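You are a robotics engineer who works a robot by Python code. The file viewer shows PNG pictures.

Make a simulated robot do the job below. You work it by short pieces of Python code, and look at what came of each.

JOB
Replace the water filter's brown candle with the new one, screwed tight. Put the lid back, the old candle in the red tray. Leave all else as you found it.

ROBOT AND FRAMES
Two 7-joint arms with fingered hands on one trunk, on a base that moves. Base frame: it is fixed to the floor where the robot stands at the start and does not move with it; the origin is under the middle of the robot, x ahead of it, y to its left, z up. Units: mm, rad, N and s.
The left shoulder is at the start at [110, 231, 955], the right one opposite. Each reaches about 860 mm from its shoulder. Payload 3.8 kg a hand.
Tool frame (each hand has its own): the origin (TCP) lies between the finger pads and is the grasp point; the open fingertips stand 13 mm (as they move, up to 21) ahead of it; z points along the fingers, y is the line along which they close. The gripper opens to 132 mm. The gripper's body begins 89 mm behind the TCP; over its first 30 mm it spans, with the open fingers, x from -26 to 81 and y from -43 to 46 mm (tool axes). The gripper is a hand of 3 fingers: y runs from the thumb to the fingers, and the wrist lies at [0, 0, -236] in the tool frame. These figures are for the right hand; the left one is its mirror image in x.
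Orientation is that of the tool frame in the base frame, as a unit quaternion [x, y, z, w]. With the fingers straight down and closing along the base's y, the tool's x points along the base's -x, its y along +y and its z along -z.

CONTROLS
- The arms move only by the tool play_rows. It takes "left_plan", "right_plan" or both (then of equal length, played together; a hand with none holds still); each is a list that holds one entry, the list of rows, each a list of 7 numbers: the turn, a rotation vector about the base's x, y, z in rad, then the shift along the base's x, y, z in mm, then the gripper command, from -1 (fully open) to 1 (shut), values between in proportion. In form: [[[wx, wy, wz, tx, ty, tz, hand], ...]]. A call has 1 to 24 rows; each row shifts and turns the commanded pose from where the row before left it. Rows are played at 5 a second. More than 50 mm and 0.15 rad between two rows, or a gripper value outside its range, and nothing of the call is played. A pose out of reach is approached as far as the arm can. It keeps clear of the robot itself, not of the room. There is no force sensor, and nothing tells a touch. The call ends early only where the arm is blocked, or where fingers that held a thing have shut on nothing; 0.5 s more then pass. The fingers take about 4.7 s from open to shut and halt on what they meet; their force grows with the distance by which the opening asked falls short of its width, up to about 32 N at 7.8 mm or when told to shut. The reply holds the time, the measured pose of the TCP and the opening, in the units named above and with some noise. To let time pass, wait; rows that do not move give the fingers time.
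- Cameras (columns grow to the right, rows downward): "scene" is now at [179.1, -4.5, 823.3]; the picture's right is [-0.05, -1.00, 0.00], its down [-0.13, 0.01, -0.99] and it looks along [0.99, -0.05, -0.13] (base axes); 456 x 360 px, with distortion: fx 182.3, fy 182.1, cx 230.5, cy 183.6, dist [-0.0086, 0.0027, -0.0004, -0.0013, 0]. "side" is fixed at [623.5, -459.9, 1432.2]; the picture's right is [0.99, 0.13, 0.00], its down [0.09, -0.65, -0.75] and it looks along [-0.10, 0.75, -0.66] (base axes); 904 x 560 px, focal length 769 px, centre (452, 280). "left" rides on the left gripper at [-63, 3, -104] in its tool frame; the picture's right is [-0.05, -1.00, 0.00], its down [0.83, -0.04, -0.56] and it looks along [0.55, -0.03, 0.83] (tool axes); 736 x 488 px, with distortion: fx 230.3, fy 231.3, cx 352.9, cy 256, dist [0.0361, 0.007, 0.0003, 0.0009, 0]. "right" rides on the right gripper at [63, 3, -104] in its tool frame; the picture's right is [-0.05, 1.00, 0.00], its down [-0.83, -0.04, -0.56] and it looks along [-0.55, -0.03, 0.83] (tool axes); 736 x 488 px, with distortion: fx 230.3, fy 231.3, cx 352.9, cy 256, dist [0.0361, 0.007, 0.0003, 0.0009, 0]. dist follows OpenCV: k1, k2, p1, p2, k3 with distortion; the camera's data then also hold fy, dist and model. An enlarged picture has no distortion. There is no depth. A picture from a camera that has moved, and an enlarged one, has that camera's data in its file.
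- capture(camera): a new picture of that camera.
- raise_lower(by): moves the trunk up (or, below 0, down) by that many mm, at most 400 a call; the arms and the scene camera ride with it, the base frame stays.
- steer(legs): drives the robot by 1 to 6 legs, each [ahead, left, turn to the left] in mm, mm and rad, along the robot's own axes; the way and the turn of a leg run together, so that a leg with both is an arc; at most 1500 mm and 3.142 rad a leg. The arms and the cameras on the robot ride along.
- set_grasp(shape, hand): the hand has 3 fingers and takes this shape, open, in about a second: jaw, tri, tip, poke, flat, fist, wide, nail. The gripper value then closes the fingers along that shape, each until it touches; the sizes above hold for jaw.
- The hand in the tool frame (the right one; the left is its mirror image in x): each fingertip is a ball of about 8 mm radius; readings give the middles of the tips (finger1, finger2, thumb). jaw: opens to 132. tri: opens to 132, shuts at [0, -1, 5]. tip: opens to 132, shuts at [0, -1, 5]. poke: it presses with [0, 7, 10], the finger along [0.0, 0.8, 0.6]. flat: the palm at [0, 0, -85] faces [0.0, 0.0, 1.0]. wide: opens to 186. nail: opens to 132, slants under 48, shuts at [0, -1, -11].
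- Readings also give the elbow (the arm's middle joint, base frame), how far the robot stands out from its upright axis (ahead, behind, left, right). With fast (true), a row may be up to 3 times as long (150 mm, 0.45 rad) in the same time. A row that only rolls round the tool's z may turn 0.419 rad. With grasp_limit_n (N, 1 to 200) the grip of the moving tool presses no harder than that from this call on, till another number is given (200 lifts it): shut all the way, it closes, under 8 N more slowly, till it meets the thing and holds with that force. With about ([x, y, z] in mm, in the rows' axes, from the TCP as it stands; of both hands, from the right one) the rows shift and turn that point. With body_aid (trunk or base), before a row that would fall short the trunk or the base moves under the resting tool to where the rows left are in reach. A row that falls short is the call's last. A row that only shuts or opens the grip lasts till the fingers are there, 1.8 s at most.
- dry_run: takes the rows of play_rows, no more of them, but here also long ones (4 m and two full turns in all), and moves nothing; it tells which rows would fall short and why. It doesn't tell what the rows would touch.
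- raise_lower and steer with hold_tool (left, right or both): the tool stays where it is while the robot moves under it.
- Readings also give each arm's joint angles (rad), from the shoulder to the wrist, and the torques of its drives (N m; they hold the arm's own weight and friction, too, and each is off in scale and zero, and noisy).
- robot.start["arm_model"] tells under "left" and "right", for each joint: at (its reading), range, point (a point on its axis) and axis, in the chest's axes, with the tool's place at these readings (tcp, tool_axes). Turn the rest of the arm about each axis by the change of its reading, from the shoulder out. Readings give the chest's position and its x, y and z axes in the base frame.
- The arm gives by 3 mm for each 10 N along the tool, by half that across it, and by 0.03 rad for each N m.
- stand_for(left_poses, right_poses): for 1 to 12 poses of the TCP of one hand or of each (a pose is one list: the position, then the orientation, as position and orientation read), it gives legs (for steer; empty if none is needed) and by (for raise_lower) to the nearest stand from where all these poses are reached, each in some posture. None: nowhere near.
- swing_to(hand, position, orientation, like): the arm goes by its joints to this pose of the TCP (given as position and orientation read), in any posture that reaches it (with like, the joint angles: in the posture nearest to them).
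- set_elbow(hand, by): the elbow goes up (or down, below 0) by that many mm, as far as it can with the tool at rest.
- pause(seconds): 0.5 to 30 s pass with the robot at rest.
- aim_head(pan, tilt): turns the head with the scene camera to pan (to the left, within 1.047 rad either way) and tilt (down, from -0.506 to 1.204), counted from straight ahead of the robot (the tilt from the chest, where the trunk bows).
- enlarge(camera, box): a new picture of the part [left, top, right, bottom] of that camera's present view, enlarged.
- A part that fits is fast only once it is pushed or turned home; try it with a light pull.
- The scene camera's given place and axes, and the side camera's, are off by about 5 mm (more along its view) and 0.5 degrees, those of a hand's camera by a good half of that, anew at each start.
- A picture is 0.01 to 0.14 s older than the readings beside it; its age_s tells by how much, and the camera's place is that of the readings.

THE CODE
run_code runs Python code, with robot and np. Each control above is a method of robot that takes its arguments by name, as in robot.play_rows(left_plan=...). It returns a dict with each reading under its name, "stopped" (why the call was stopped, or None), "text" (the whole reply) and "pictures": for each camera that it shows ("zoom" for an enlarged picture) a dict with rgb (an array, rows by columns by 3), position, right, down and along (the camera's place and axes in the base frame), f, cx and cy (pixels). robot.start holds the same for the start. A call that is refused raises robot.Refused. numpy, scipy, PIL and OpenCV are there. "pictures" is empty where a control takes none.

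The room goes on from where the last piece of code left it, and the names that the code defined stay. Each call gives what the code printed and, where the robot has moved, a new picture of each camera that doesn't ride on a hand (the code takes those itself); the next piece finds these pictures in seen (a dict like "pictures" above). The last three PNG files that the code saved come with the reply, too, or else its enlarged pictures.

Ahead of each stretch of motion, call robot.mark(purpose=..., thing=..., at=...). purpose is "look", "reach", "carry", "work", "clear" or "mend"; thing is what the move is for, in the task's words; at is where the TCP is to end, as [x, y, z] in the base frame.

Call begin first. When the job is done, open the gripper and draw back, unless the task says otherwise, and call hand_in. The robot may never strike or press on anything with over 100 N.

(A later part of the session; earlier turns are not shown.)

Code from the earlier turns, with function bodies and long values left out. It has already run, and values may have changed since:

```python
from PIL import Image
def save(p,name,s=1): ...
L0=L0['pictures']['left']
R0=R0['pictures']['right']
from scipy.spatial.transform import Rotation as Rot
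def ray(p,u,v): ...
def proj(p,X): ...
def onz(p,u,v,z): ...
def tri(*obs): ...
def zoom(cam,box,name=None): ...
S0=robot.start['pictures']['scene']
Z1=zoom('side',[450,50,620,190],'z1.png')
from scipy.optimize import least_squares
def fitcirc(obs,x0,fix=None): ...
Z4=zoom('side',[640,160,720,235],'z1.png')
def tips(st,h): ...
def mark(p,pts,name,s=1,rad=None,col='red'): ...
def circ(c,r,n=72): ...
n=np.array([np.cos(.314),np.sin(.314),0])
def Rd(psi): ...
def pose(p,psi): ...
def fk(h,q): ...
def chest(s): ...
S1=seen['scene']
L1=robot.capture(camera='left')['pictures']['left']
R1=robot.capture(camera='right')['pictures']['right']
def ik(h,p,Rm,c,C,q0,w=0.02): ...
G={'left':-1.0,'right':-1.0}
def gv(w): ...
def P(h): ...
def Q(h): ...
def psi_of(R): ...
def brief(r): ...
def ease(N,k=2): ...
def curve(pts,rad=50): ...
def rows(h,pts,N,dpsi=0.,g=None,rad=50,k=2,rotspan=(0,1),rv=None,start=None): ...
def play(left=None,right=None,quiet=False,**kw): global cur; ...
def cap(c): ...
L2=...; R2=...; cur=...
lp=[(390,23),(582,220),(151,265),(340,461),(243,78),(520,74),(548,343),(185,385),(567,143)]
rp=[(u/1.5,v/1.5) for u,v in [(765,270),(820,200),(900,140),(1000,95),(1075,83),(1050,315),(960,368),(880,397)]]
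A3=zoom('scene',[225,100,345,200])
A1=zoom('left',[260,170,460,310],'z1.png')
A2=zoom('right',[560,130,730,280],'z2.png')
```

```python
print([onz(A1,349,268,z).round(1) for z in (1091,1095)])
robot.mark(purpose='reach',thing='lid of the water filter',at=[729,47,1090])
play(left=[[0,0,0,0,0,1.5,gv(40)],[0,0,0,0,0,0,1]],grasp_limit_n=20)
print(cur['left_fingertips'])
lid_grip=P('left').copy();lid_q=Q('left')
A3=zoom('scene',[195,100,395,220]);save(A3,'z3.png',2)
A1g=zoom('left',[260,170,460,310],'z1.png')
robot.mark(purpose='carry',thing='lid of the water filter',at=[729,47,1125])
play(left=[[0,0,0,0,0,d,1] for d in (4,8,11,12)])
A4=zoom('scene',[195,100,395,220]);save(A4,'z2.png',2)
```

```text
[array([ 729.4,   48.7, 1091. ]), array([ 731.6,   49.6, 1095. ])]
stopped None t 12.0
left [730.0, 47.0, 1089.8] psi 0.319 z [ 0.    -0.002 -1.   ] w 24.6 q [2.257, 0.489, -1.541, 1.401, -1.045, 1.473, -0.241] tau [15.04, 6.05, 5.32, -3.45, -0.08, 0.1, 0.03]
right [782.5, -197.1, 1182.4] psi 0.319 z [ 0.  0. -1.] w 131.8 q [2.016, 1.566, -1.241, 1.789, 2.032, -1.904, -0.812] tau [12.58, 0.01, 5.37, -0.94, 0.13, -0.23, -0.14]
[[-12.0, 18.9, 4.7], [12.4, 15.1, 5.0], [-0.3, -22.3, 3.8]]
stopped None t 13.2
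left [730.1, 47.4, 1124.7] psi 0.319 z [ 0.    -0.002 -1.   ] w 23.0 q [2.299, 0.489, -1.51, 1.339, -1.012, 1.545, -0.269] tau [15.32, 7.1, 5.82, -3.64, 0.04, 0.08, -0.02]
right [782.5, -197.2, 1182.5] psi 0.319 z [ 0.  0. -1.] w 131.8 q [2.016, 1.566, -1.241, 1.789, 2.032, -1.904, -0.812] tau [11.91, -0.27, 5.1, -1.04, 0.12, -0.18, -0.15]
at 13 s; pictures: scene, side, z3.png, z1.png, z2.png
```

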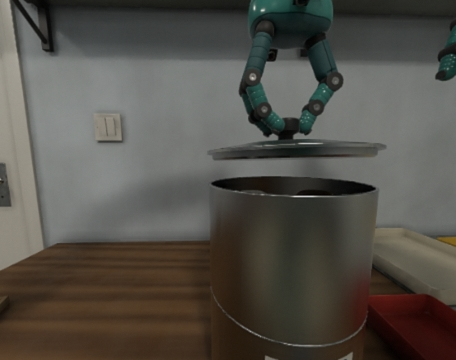

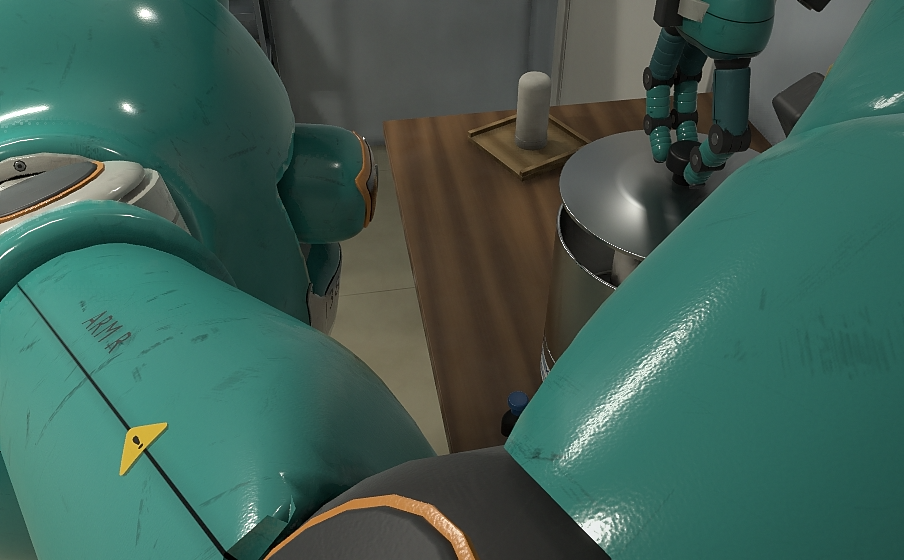

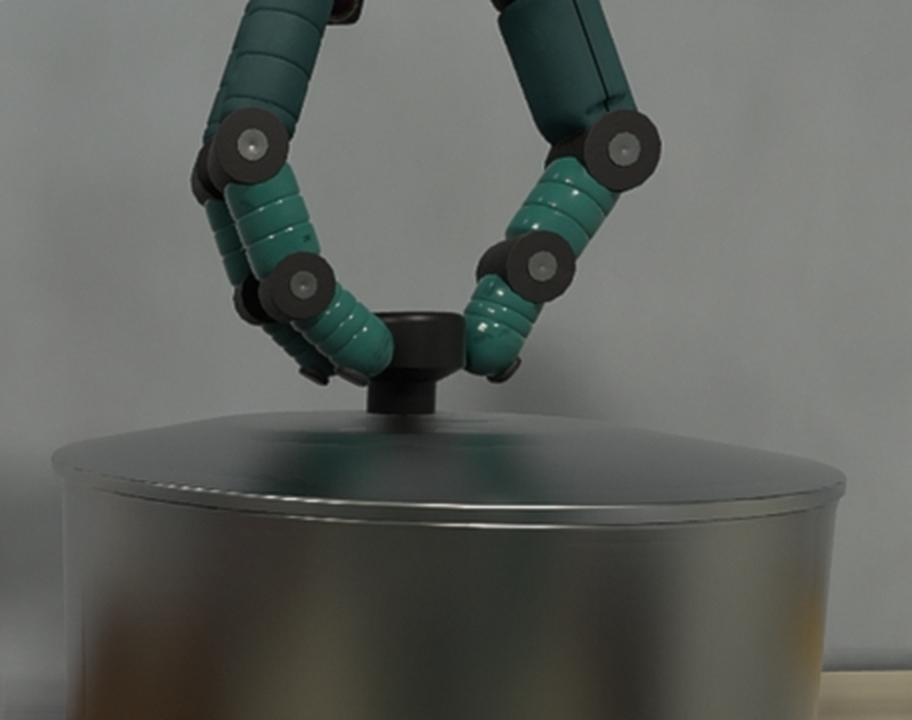

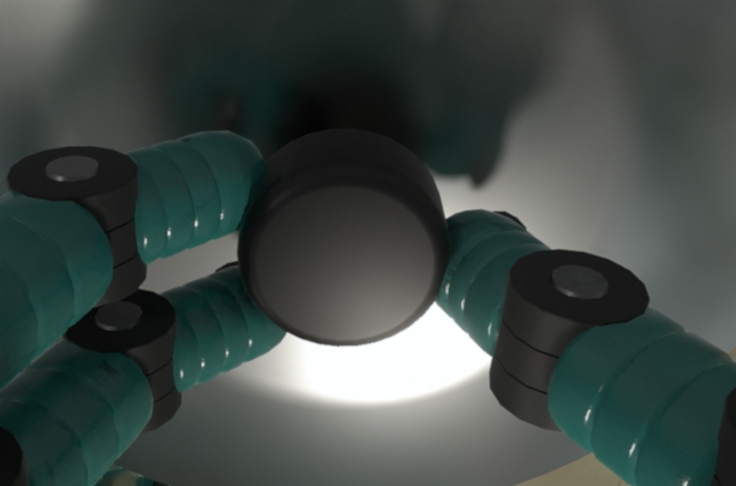

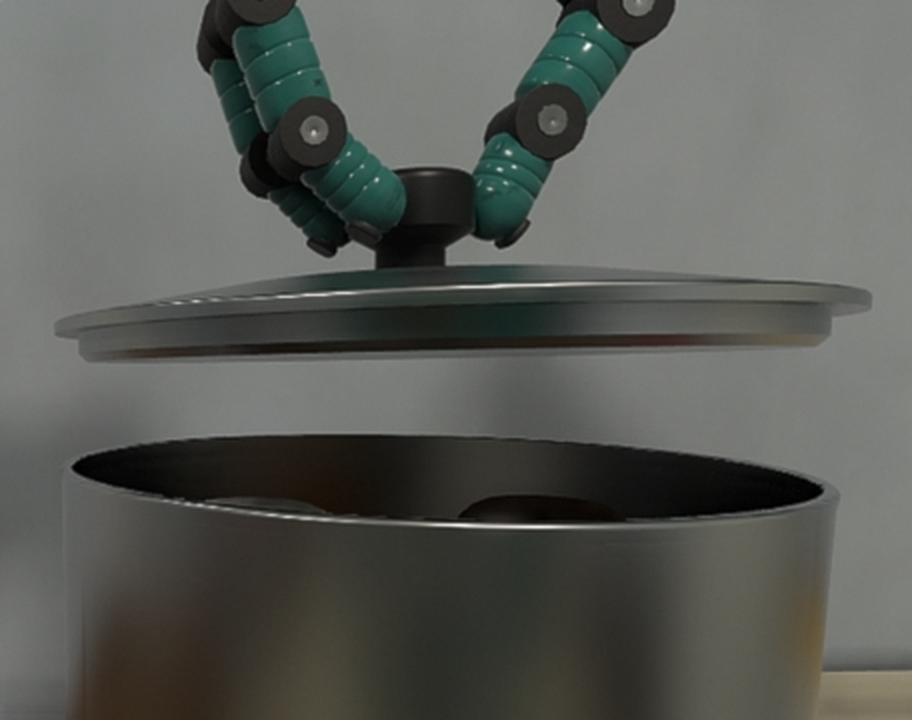

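```python
def px(u,v,s): return ((u+.5)/s-.5,(v+.5)/s-.5)
print(tri((L0,*px(126,335,1.5)),(L1,*px(267,274,1.5)),(L2,*px(97,424,2))))
print(tri((R0,*px(389,463,1.5)),(R1,*px(432,366,1.5)),(R2,*px(598,50,2))))
print(tri((R1,*px(1027,456,1.5)),(R2,*px(1412,591,2))))
print(tri((L0,*px(133,28,1.5)),(L1,*px(311,88,1.5)),(L2,*px(226,243,2))))
print(tri((S0,*px(839,429,2.5)),(S1,*px(837,661,2.5))))
print(tri((S0,*px(839,429,2.5)),(S1,*px(837,661,2.5)),(R2,*px(598,50,2))))
for u,v in [(440,168),(500,210),(450,355),(450,480)]:
    o,r=ray(A4,*px(u,v,2));print((o+r*((np.array([730,47,0])-o)@n)/(r@n)).round(1))
print(cur['left_fingertips'])
```

```text
(array([361.47603109, 619.33542764, 804.00525415]), [1.0064678836442102, 0.09664167940695088, 1.0166246931424892])
(array([ 659.92387637, -314.24792546,  792.46974521]), [1.4648099689343248, 0.2572406634243518, 1.5031550317187858])
(array([920.98110996, 799.12830356, 790.68834284]), [1.1297164946093574, 1.1297164946093194])
(array([593.26083126, 479.85670516, 802.11059165]), [0.9367171199199942, 0.5164859801037464, 0.547609751441804])
(array([ 655.45032864, -311.11042107,  793.10181145]), [0.781377895284277, 0.7813778952842425])
(array([ 659.56548402, -314.51127099,  791.88114323]), [1.675420966345467, 1.3506014670024042, 1.3128278272301743])
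[ 732.1   40.5 1128.1]
[ 737.2   24.8 1117.6]
[ 733.6   35.9 1079.7]
[ 734.1   34.4 1045.7]
[[-12.0, 18.9, 4.7], [11.5, 14.9, 5.3], [0.6, -20.7, 2.3]]
at 13 s; pictures: none, as the robot has not moved
```

```python
robot.mark(purpose='carry',thing='lid of the water filter',at=[620,305,846])
Lr=rows('left',[[620,305,1135],[620,305,846]],22,rad=70,k=3)
Rr=[[0,0,0,0,0,0,gv(70)]]*7+rows('right',[[745,5,1120]],15,dpsi=0.8,g=gv(70))
print(robot.dry_run(left_plan=[Lr],right_plan=[Rr])['text'])
play(left=Lr,right=Rr)
R3=cap('right');L3=cap('left');save(R3,'r.png',1.5);save(L3,'l.png',1.5)
```

```text
every row is in reach
left fingertips at the last pose, as now bent (base frame): [[625.0, 326.0, 841.0], [604.0, 314.0, 841.0], [626.0, 284.0, 843.0]]
right fingertips at the last pose, as now bent (base frame): [[673.0, 26.0, 1115.0], [684.0, 48.0, 1115.0], [813.0, -28.0, 1116.0]]
stopped None t 17.9
left [620.5, 303.2, 844.4] psi 0.319 z [ 0.    -0.002 -1.   ] w 22.9 q [1.738, 1.136, -1.805, 2.054, -1.627, 1.068, -0.3] tau [13.33, 3.87, 6.11, -0.48, 0.02, 0.0, 0.01]
right [745.1, 4.9, 1120.1] psi 1.117 z [ 0.    -0.004 -1.   ] w 70.0 q [1.981, 1.051, -1.222, 1.801, 1.957, -1.733, -1.136] tau [18.6, 2.93, 5.78, -0.76, 0.09, -0.15, -0.04]
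at 18 s; pictures: scene, side, r.png, l.png
```

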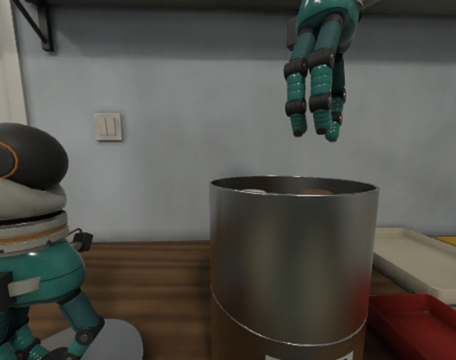

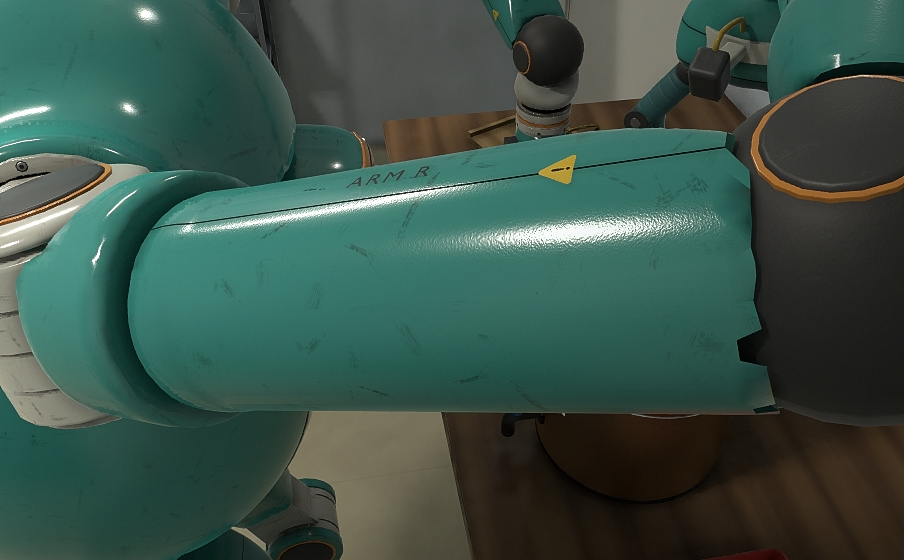

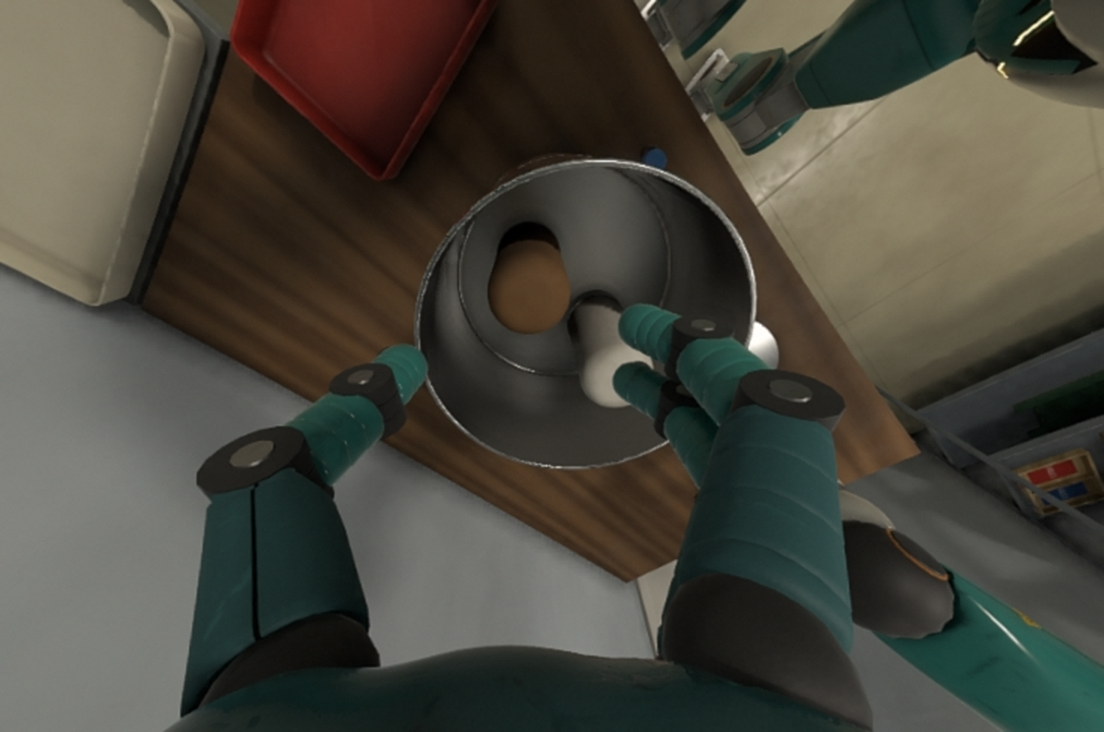

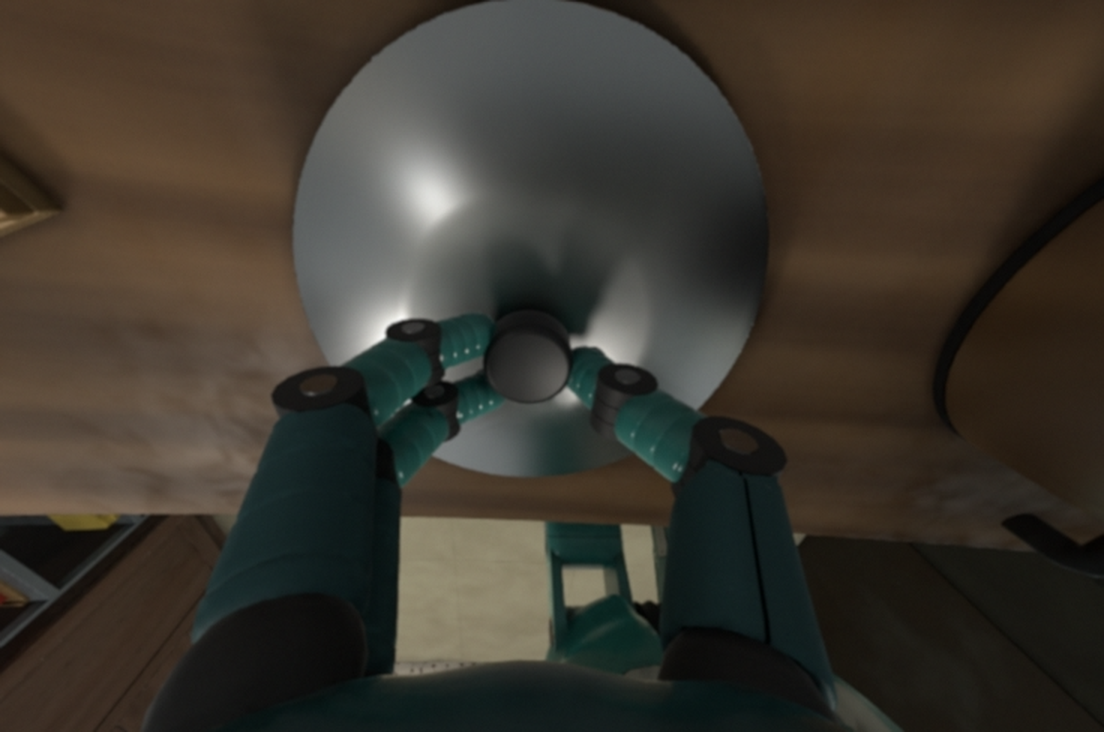

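```python
print(tri((L0,*px(133,28,1.5)),(L1,*px(311,88,1.5)),(L2,*px(226,243,2)),(L3,*px(63,208,1.5))))
for z in (792,797,802):
    print(z,[(onz(L3,*px(u,v,1.5),z)@n).round(1) for u,v in [(420,517),(660,525),(900,541)]],[(onz(L2,*px(u,v,2),z)@n).round(1) for u,v in [(350,438),(580,453),(980,473)]],[(onz(L0,*px(u,v,1.5),z)@n).round(1) for u,v in [(500,239)]])
    print(fitcirc([(L3,[px(u,v,1.5) for u,v in [(933,388),(950,325),(1000,258),(1050,213),(1100,180),(945,422)]])],[730,47,795,95],{2:z}))
B1=zoom('right',[265,95,515,320]);save(B1,'z1.png',1.6)
B2=zoom('right',[305,135,445,280]);save(B2,'z2.png',1.6)
B3=zoom('scene',[205,110,385,215]);save(B3,'z3.png',2.5)
```

```text
(array([593.1032866 , 481.99722316, 797.07581752]), [0.886822978544898, 0.9870998946069502, 2.5307122756618883, 3.088131301410889])
792 [np.float64(523.6), np.float64(524.7), np.float64(522.9)] [np.float64(530.1), np.float64(527.1), np.float64(526.4)] [np.float64(528.7)]
(array([728.65677417,  41.74528974, 792.00000838,  90.36591997]), array([-1.7, -0. ,  1.8,  1.4, -2.1,  1. ,  0. ]))
797 [np.float64(530.7), np.float64(531.8), np.float64(530.0)] [np.float64(532.6), np.float64(529.6), np.float64(529.0)] [np.float64(529.5)]
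(array([727.03546505,  50.86282965, 797.00000808,  87.46765075]), array([-1.6, -0. ,  1.8,  1.4, -2. ,  0.9,  0. ]))
802 [np.float64(537.8), np.float64(538.9), np.float64(537.2)] [np.float64(535.2), np.float64(532.2), np.float64(531.6)] [np.float64(530.4)]
(array([725.41737778,  59.97602501, 802.00000769,  84.57409294]), array([-1.6, -0. ,  1.7,  1.3, -2. ,  0.9,  0. ]))
at 18 s; pictures: z1.png, z2.png, z3.png
```

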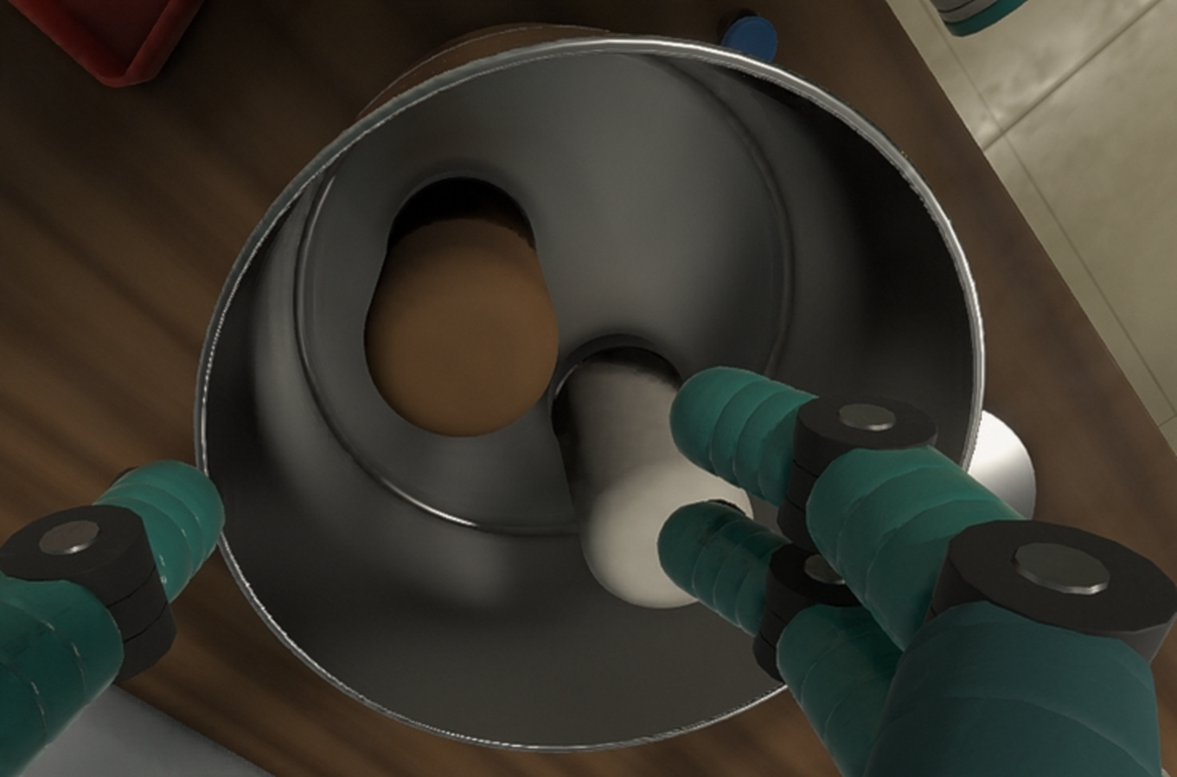

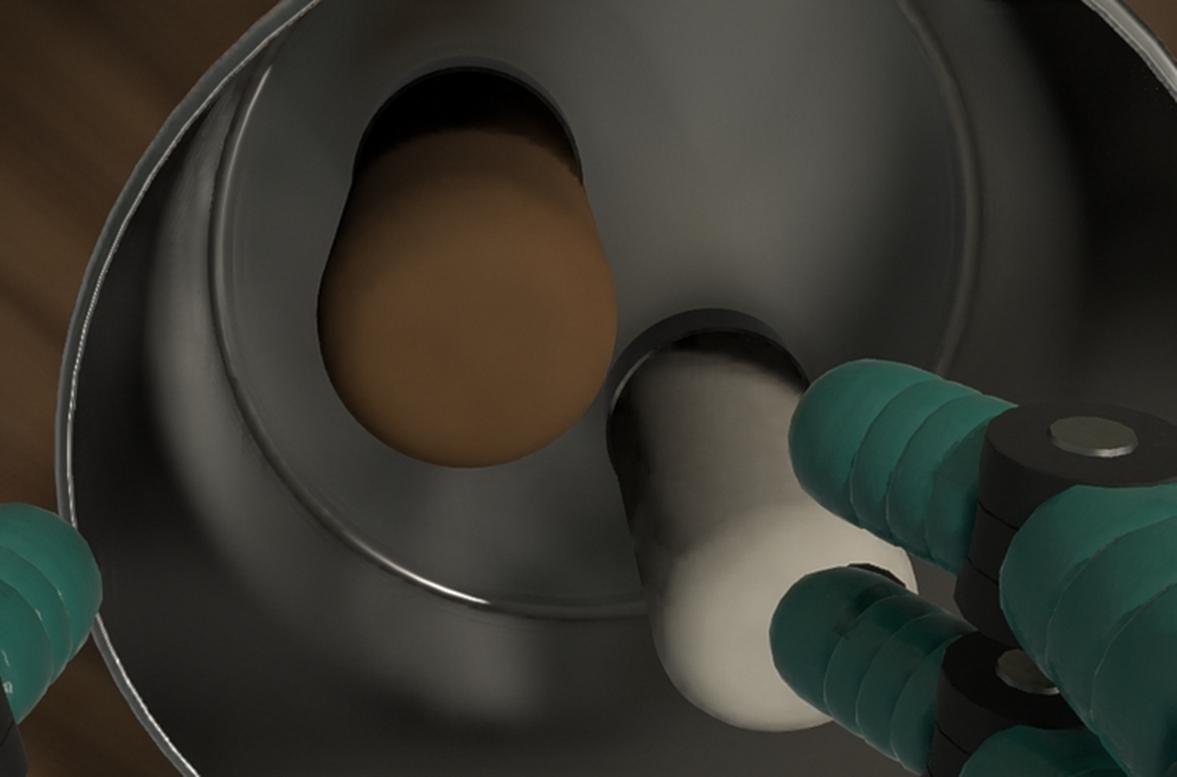

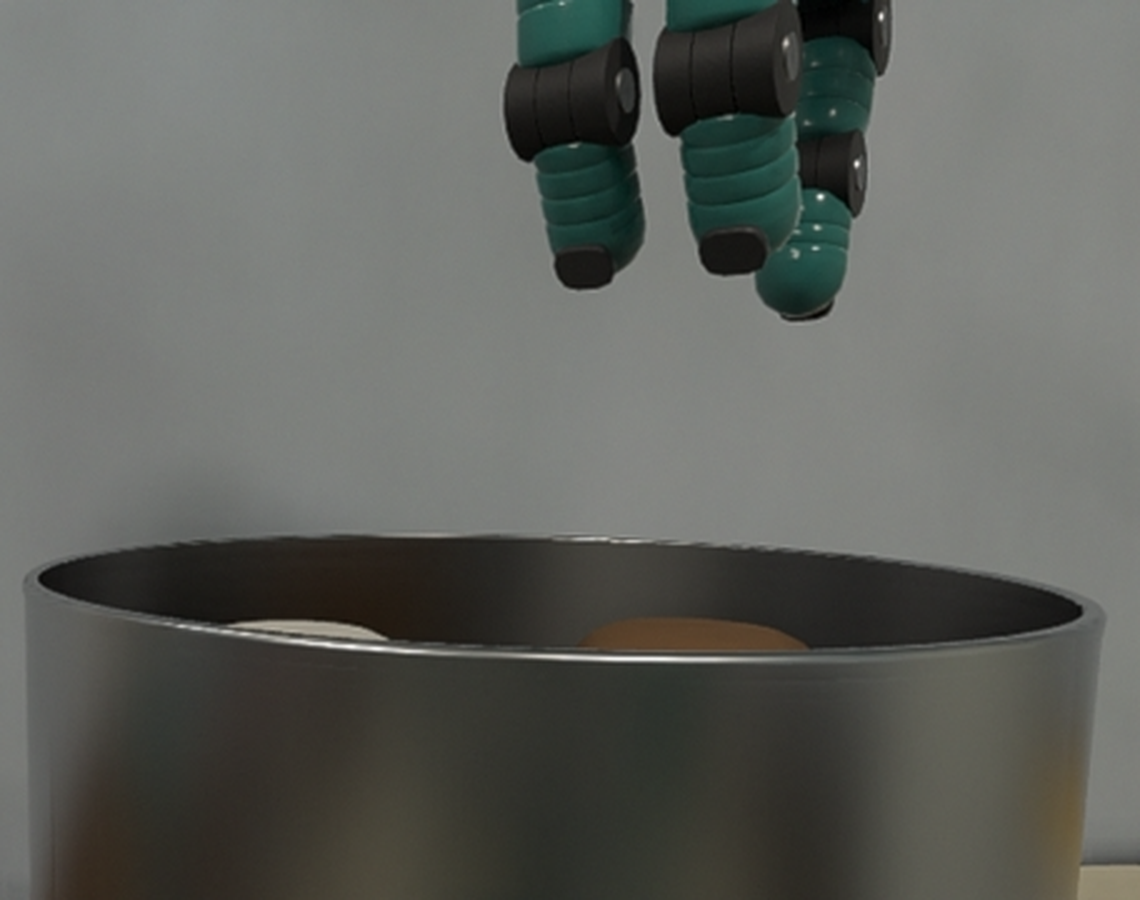

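```python
robot.mark(purpose='carry',thing='lid of the water filter',at=[620,303,834])
play(left=[[0,0,0,0,0,d,1] for d in (-4,-3,-2,-1.4)])
lid_down=P('left').copy()
L4=cap('left')
robot.mark(purpose='clear',thing='lid of the water filter',at=[620,303,834])
play(left=[[0,0,0,0,0,0,gv(55)]])
L5=cap('left');A1d=zoom('left',[260,170,460,310])
Image.fromarray(np.vstack([L4['rgb'],L5['rgb']]).astype('uint8')).save('l.png')
rim=[px(u,v,1.6) for u,v in [(620,36),(985,375),(195,430),(550,752),(330,147),(890,143),(290,650),(750,706),(470,66),(780,67),(235,260),(955,235)]]
for z in (1045,1048,1051): print('rim',fitcirc([(B1,rim)],[730,47,1048,94],{2:z}))
top=[px(u,v,1.6) for u,v in [(317,315),(617,320),(467,468),(350,408),(585,410),(400,452),(535,453)]]
base=[px(u,v,1.6) for u,v in [(470,66),(355,165),(582,170),(390,100),(550,100)]]
wtop=[px(u,v,1.6) for u,v in [(650,610),(672,675),(720,718),(780,731),(830,721),(916,585)]]
for z in (1018,1023,1028): 
    print('top',fitcirc([(B2,top)],[745,10,1020,24],{2:z}));print('wtop',fitcirc([(B2,wtop)],[720,90,1020,24],{2:z}))
for z in (920,925,930):print('base',fitcirc([(B2,base)],[745,10,925,24],{2:z}))
fl=[px(u,v,1.6) for u,v in [(208,230),(240,415),(350,550),(570,620),(985,220),(930,20)]]
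for z in (920,925,930):print('floor',fitcirc([(B2,fl)],[730,47,925,90],{2:z}))
for u,v in [(690,620),(290,622),(25,580),(1105,615)]:
    o,r=ray(B3,*px(u,v,2.5));print((o+r*((np.array([731,47,0])-o)@n)/(r@n)).round(1))
print(tips(cur,'right'));print((proj(B3,tips(cur,'right'))+.5)*2.5-.5)
```

```text
stopped None t 19.2
left [619.2, 304.1, 840.2] psi 0.319 z [ 0.004 -0.001 -1.   ] w 23.4 q [1.728, 1.134, -1.806, 2.054, -1.642, 1.063, -0.295] tau [9.49, 3.23, 2.54, -0.47, 0.07, 0.06, 0.03]
right [744.4, 3.0, 1119.5] psi 1.117 z [-0.001 -0.003 -1.   ] w 70.0 q [1.979, 1.052, -1.222, 1.803, 1.957, -1.731, -1.136] tau [17.76, 3.18, 5.8, -0.68, 0.09, -0.14, -0.09]
stopped None t 20.4
left [620.8, 304.0, 835.6] psi 0.319 z [ 0.  0. -1.] w 56.1 q [1.721, 1.129, -1.81, 2.049, -1.649, 1.058, -0.295] tau [12.58, 3.47, 5.4, -0.5, 0.04, 0.01, 0.02]
right [744.7, 3.8, 1120.4] psi 1.117 z [ 0.002 -0.003 -1.   ] w 70.0 q [1.981, 1.054, -1.22, 1.805, 1.958, -1.731, -1.136] tau [17.53, 2.39, 5.83, -0.77, 0.14, -0.22, -0.16]
rim (array([ 737.53462834,   49.82730419, 1045.0000008 ,   95.73877113]), array([ 0.2,  0.5,  0. , -0. , -0.3, -0.2,  0.3, -0.6, -0.5,  0.3,  0.4,
       -0.1,  0. ]))
rim (array([ 737.16446272,   48.1503791 , 1048.00000078,   94.14489602]), array([ 0.2,  0.5,  0. , -0. , -0.3, -0.2,  0.3, -0.6, -0.5,  0.3,  0.4,
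       -0.1,  0. ]))
rim (array([ 736.79429709,   46.47345401, 1051.00000077,   92.55102091]), array([ 0.2,  0.5,  0. , -0. , -0.3, -0.2,  0.3, -0.6, -0.5,  0.3,  0.4,
       -0.1,  0. ]))
top (array([ 751.15548395,   12.28189454, 1018.00000017,   25.36039852]), array([ 0.2, -0. ,  0.1, -0.4, -0.2,  0.1,  0.2,  0. ]))
wtop (array([ 725.10486359,   93.90202805, 1018.00000311,   25.79368536]), array([ 1.2, -1.3, -0.5,  0.6,  0.8, -0.5,  0. ]))
top (array([ 750.29024081,   10.75723218, 1023.00000016,   24.74842206]), array([ 0.2, -0. ,  0.1, -0.4, -0.2,  0.1,  0.2,  0. ]))
wtop (array([ 724.86821953,   90.40779771, 1023.0000024 ,   25.1712627 ]), array([ 1.2, -1.3, -0.5,  0.5,  0.8, -0.5,  0. ]))
top (array([ 749.42499788,    9.23256995, 1028.00000016,   24.1364455 ]), array([ 0.2, -0. ,  0.1, -0.4, -0.2,  0.1,  0.2,  0. ]))
wtop (array([ 724.63157731,   86.91352763, 1028.00000234,   24.54884225]), array([ 1.1, -1.3, -0.5,  0.5,  0.8, -0.5,  0. ]))
base (array([751.44306274,  12.71286425, 920.00000004,  26.97625327]), array([ 0. ,  0.2, -0.2, -0.3,  0.2,  0. ]))
base (array([750.85095133,  11.67072226, 925.00000004,  26.53431665]), array([ 0. ,  0.2, -0.1, -0.2,  0.2,  0. ]))
base (array([750.25883961,  10.62858002, 930.00000004,  26.09237981]), array([ 0. ,  0.2, -0.1, -0.2,  0.2,  0. ]))
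floor (array([737.47664762,  49.76604367, 920.00000036,  94.41438392]), array([-0.4,  0.4,  0.4, -0.7,  0.4, -0.2,  0. ]))
floor (array([737.11333416,  48.11686206, 925.00000035,  92.86762141]), array([-0.3,  0.4,  0.4, -0.6,  0.4, -0.2,  0. ]))
floor (array([736.7500207 ,  46.46768045, 930.00000035,  91.32085889]), array([-0.3,  0.4,  0.4, -0.6,  0.4, -0.2,  0. ]))
[ 743.1    9.8 1040.7]
[ 718.3   86.3 1040.9]
[ 702.2  135.5 1049.5]
[ 769.6  -72.  1041.2]
[[ 700.35427317   11.83316293 1114.87869537]
 [ 711.41381109   32.91790226 1114.33061816]
 [ 783.85102119  -14.96163391 1116.54660763]]
[[751.37043998 193.24030702]
 [600.52585734 216.4994754 ]
 [800.74935082 255.01329661]]
at 20 s; pictures: scene, side, l.png
```

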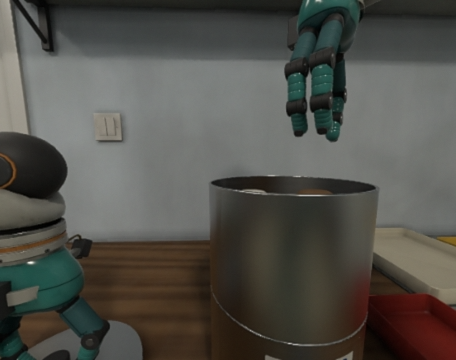

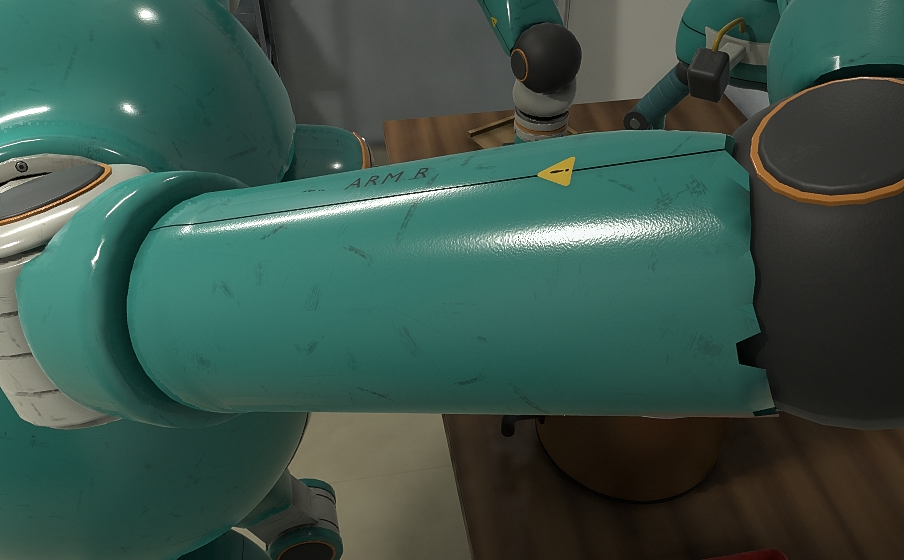

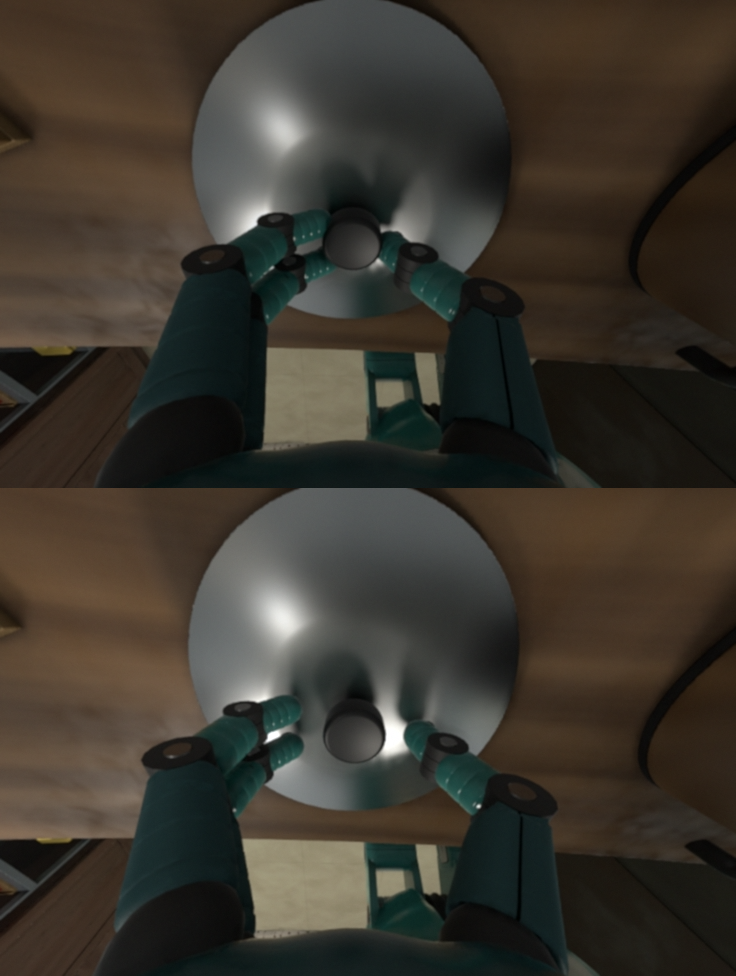

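```python
im=np.asarray(Z1['rgb']).astype(float)
Image.fromarray(im[70:200,365:540].astype('uint8')).resize((1050,780),Image.LANCZOS).save('z1.png')
from scipy.ndimage import map_coordinates,gaussian_filter
ch=gaussian_filter(im[...,0],0.8)
pts=[]
for a in np.radians(np.arange(-20,201,8)):
    rr=np.arange(35,85,.25);u=452+rr*np.cos(a);v=140-rr*np.sin(a)
    g=np.gradient(map_coordinates(ch,[v,u],order=1));i=np.abs(g).argmax();pts.append((u[i],v[i]))
def sil_res(p,uv,c,zt,r,a,b):
    # signed distance of ray to a cylinder with elliptic shoulder (a radial, b vertical)
    o,d=ray(p,*uv);t0=(np.array([c[0],c[1],zt-15])-o)@d
    X=o+np.outer(t0+np.arange(-45,45,.5),d)
    rho=np.hypot(X[:,0]-c[0],X[:,1]-c[1])
    e=np.hypot(np.maximum(rho-(r-a),0)/a,np.maximum(X[:,2]-(zt-b),0)/b)
    return (e.min()-1)*np.sqrt(a*b)
r_=least_squares(lambda x:[sil_res(Z1,q,(x[0],585),x[1],x[2],x[3],x[4]) for q in pts],[605,915,24,14,14]);print(r_.x,r_.fun.round(1))
r_=least_squares(lambda x:[sil_res(Z1,q,(x[0],585),x[1],x[2],x[3],x[3]) for q in pts],[605,915,24,14]);print(r_.x,r_.fun.round(1))
def cone(p,pts):
    D=np.array([ray(p,*q)[1] for q in pts]);a=np.linalg.lstsq(D,np.ones(len(D)),rcond=None)[0]
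    return a/np.linalg.norm(a),np.arccos(1/np.linalg.norm(a))
Rq=Q('right');T0=np.array([745.1,4.9,1120.1])
for nm,pp,k in (('f1',[(789,435),(808,388),(860,360),(810,490),(835,367),(794,462)],0),('f2',[(770,635),(790,588),(830,567),(790,678),(776,608)],1),('th',[(102,585),(80,535),(25,504),(92,620),(55,514),(96,558)],2)):
    d,al=cone(B2,[px(u,v,1.6) for u,v in pp]);X=T0+Rq.apply(cur['right_fingertips'][k]);L=np.linalg.norm(X-B2['position'])
    print(nm,cur['right_fingertips'][k],Rq.inv().apply(B2['position']+d*L-T0).round(1),(L*np.sin(al)).round(2))
```

```text
[ 606.10319986 1001.57333491   24.0331959  2084.00577931   93.27075621] [-0.  -0.  -0.  -0.   0.4 -0.2 -0.1 -0.1 -0.   0.   0.   0.  -0.   0.
 -0.  -0.   0.1  0.1  0.1  0.  -0.  -0.1 -0.1 -0.1  0.   0.   0.   0. ]
[606.1486942  916.23597706  24.16940946  10.24462734] [-0.3 -0.3 -0.2 -0.3  2.1 -0.4 -0.3 -0.4 -0.1 -0.  -0.   0.  -0.   0.1
  0.   0.   0.1  0.2  0.2 -0.1 -0.1 -0.1 -0.2 -0.2  0.1  0.1 -0.1  0.1]
f1 [12.2, 43.4, 5.4] [11.6 37.8  7.1] 7.23
f2 [-11.6, 42.7, 5.9] [-11.5  37.9   7.6] 7.05
th [-0.3, -43.4, 4.0] [  1.3 -46.7   3.5] 8.1
at 20 s; pictures: z1.png
```

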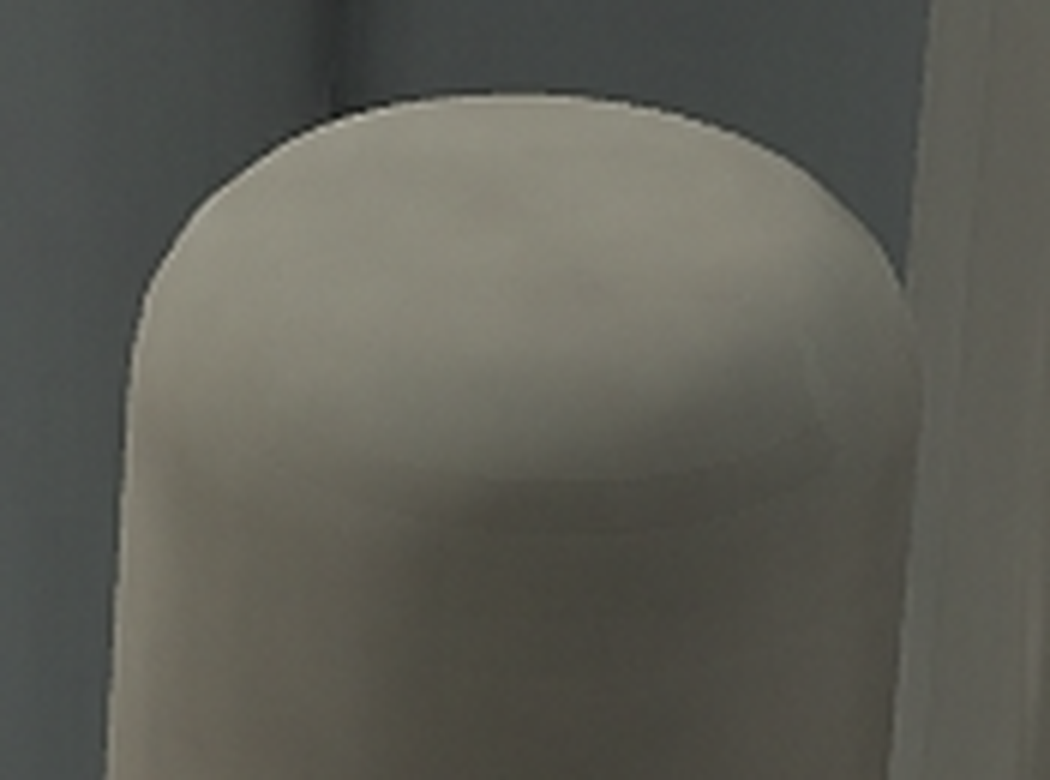

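```python
HD=0.314
robot.mark(purpose='reach',thing='brown candle',at=[745,11,1052])
N=22
Rr=rows('right',[[745,11,1090],[745,11,1052]],N,dpsi=(HD-2.0)-psi_of(Q('right')),g=gv(54))
Lr=rows('left',[[620,304,975]],12)+[[0,0,0,0,0,0,G['left']]]*10
print(robot.dry_run(left_plan=[Lr],right_plan=[Rr])['text'])
play(left=Lr,right=Rr)
C1=zoom('right',[200,70,520,330]);save(C1,'z1.png',1.6)
C3=zoom('scene',[255,140,385,210]);mark(C3,tips(cur,'right'),'z3.png',2.5,rad=8)
print(cur['right_fingertips'])
```

```text
every row is in reach
left fingertips at the last pose, as now bent (base frame): [[619.0, 341.0, 969.0], [596.0, 333.0, 969.0], [630.0, 269.0, 970.0]]
right fingertips at the last pose, as now bent (base frame): [[789.0, 19.0, 1046.0], [787.0, -5.0, 1046.0], [702.0, 17.0, 1047.0]]
stopped None t 25.1
left [619.7, 304.9, 973.8] psi 0.319 z [ 0.  0. -1.] w 55.8 q [1.972, 1.276, -1.695, 2.105, -1.34, 1.278, -0.403] tau [12.06, 2.18, 5.73, -1.77, 0.03, 0.02, 0.03]
right [744.3, 10.3, 1051.0] psi -1.687 z [ 0.001 -0.004 -1.   ] w 53.9 q [2.112, 1.054, -1.597, 1.887, 1.974, -1.417, 1.639] tau [18.3, 2.78, 5.87, -0.88, 0.11, -0.17, -0.19]
[[12.0, 35.1, 5.1], [-12.8, 34.0, 5.2], [0.0, -35.6, 4.2]]
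at 25 s; pictures: scene, side, z1.png, z3.png
```

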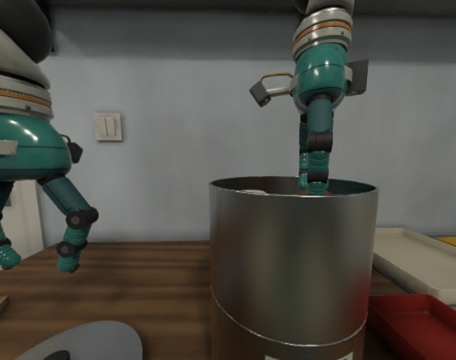

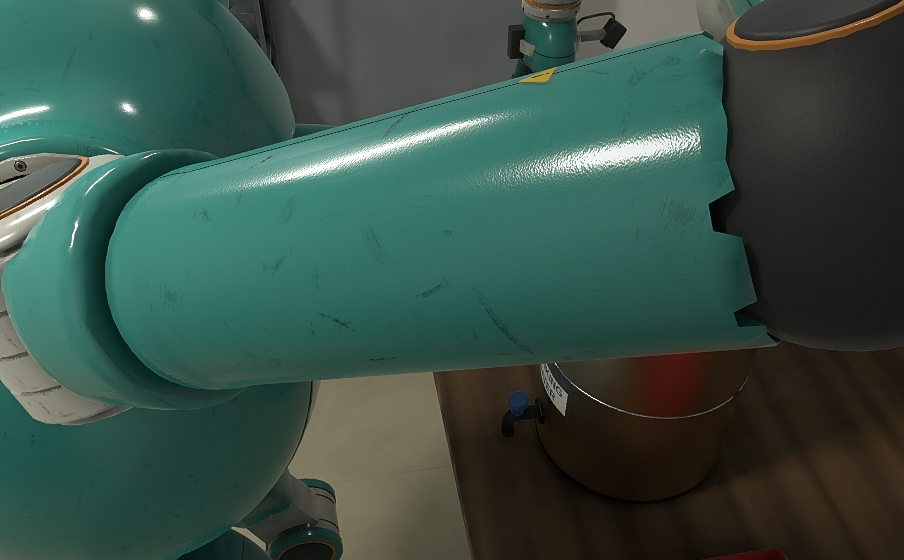

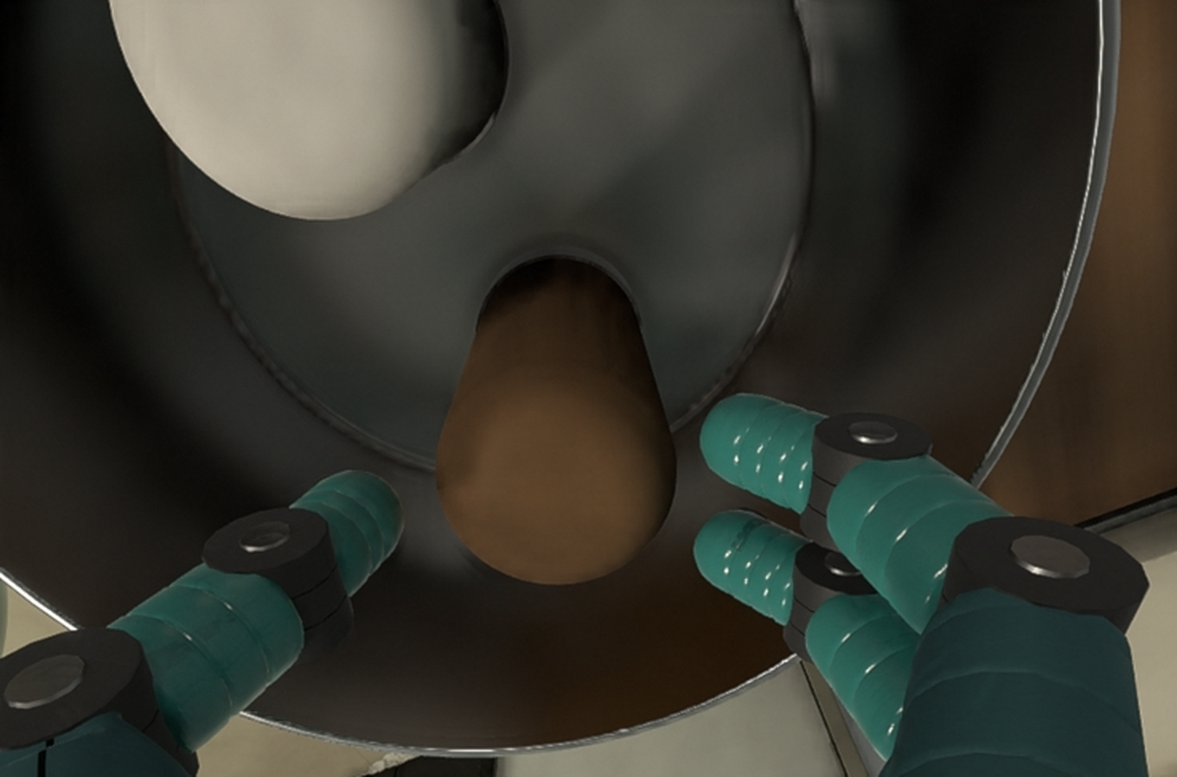

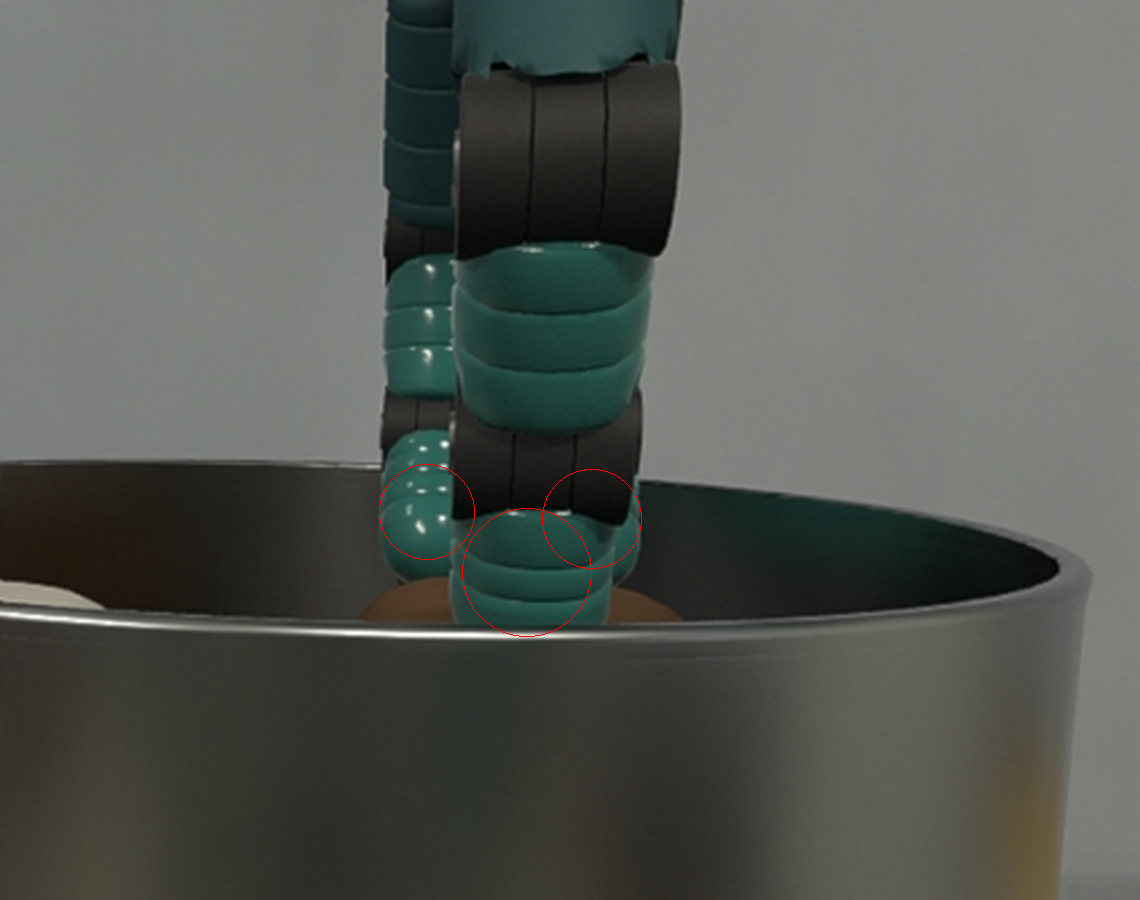

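```python
def adj(p,Rt,off,rv=(0,0,0)):
    q=dict(p);q['position']=np.array(p['position'])+Rt.apply(off);dR=Rot.from_rotvec(Rt.apply(rv))
    for k in ('right','down','along'): q[k]=dR.apply(p[k])
    return q
def cres(p,pts,c,z,r): return [np.hypot(*(onz(p,u,v,z)[:2]-c))-r for u,v in pts]
pp=lambda L,s=1.6:[px(u,v,s) for u,v in L]
top2=pp([(436,476),(677,465),(556,585),(462,543),(652,540),(500,573),(612,572)])
base2=pp([(560,254),(478,320),(641,322),(502,278),(617,277)])
rim2=pp([(1121,20),(1105,190),(1045,380),(988,481),(795,662),(650,733),(480,757),(320,741),(243,718),(60,627),(5,586)])
Rb_=Rd(1.117);Rc_=Q('right')
def res(x):
    off=x[0:3];rv=x[3:6]/1000;c=x[6:8];f=x[8:10];zt,zb,zr,r,rb,rr=x[10:16]
    b1=adj(B1,Rb_,off,rv);b2=adj(B2,Rb_,off,rv);c1=adj(C1,Rc_,off,rv)
    o=[sil_res(b2,q,c,zt,r,10.5,10.5) for q in top]+[sil_res(c1,q,c,zt,r,10.5,10.5) for q in top2]
    o+=cres(b2,base,c,zb,rb)+cres(c1,base2,c,zb,rb)+cres(b1,rim,f,zr,rr)+cres(c1,rim2,f,zr,rr)
    return np.r_[np.array(o)/0.5,off/3,x[3:6]/5]
r_=least_squares(res,[0,0,0,0,0,0,745,11,732,49,1044,928,1050,24,26,93]);print(r_.x.round(1),(r_.fun*.5).round(1))
XR=r_.x
save(zoom('scene',[230,0,390,130]),'z3.png',2)
```

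```text
[ 4.0000e-01  3.6000e+00  0.0000e+00 -2.7000e+00 -2.2000e+00 -6.0000e-01
  7.4490e+02  9.6000e+00  7.3280e+02  4.7600e+01  1.0409e+03  9.4470e+02
  1.0526e+03  2.3700e+01  2.4800e+01  9.1900e+01] [ 0.2  0.1  0.  -0.3 -0.   0.1  0.2 -0.3  0.2 -0.  -0.1 -0.1  0.1 -0.
  0.1 -0.   0.1 -0.3  0.4  0.  -0.1 -0.  -0.3  0.1  0.1  0.3  0.1  0.2
 -0.2 -0.2  0.4 -0.5 -0.3  0.1  0.5 -0.1 -0.3 -0.1  0.3  0.4 -0.9  0.2
 -0.4  0.1 -0.   0.4  0.2  0.1  0.6  0.  -0.3 -0.2 -0.1]
at 25 s; pictures: z3.png
```

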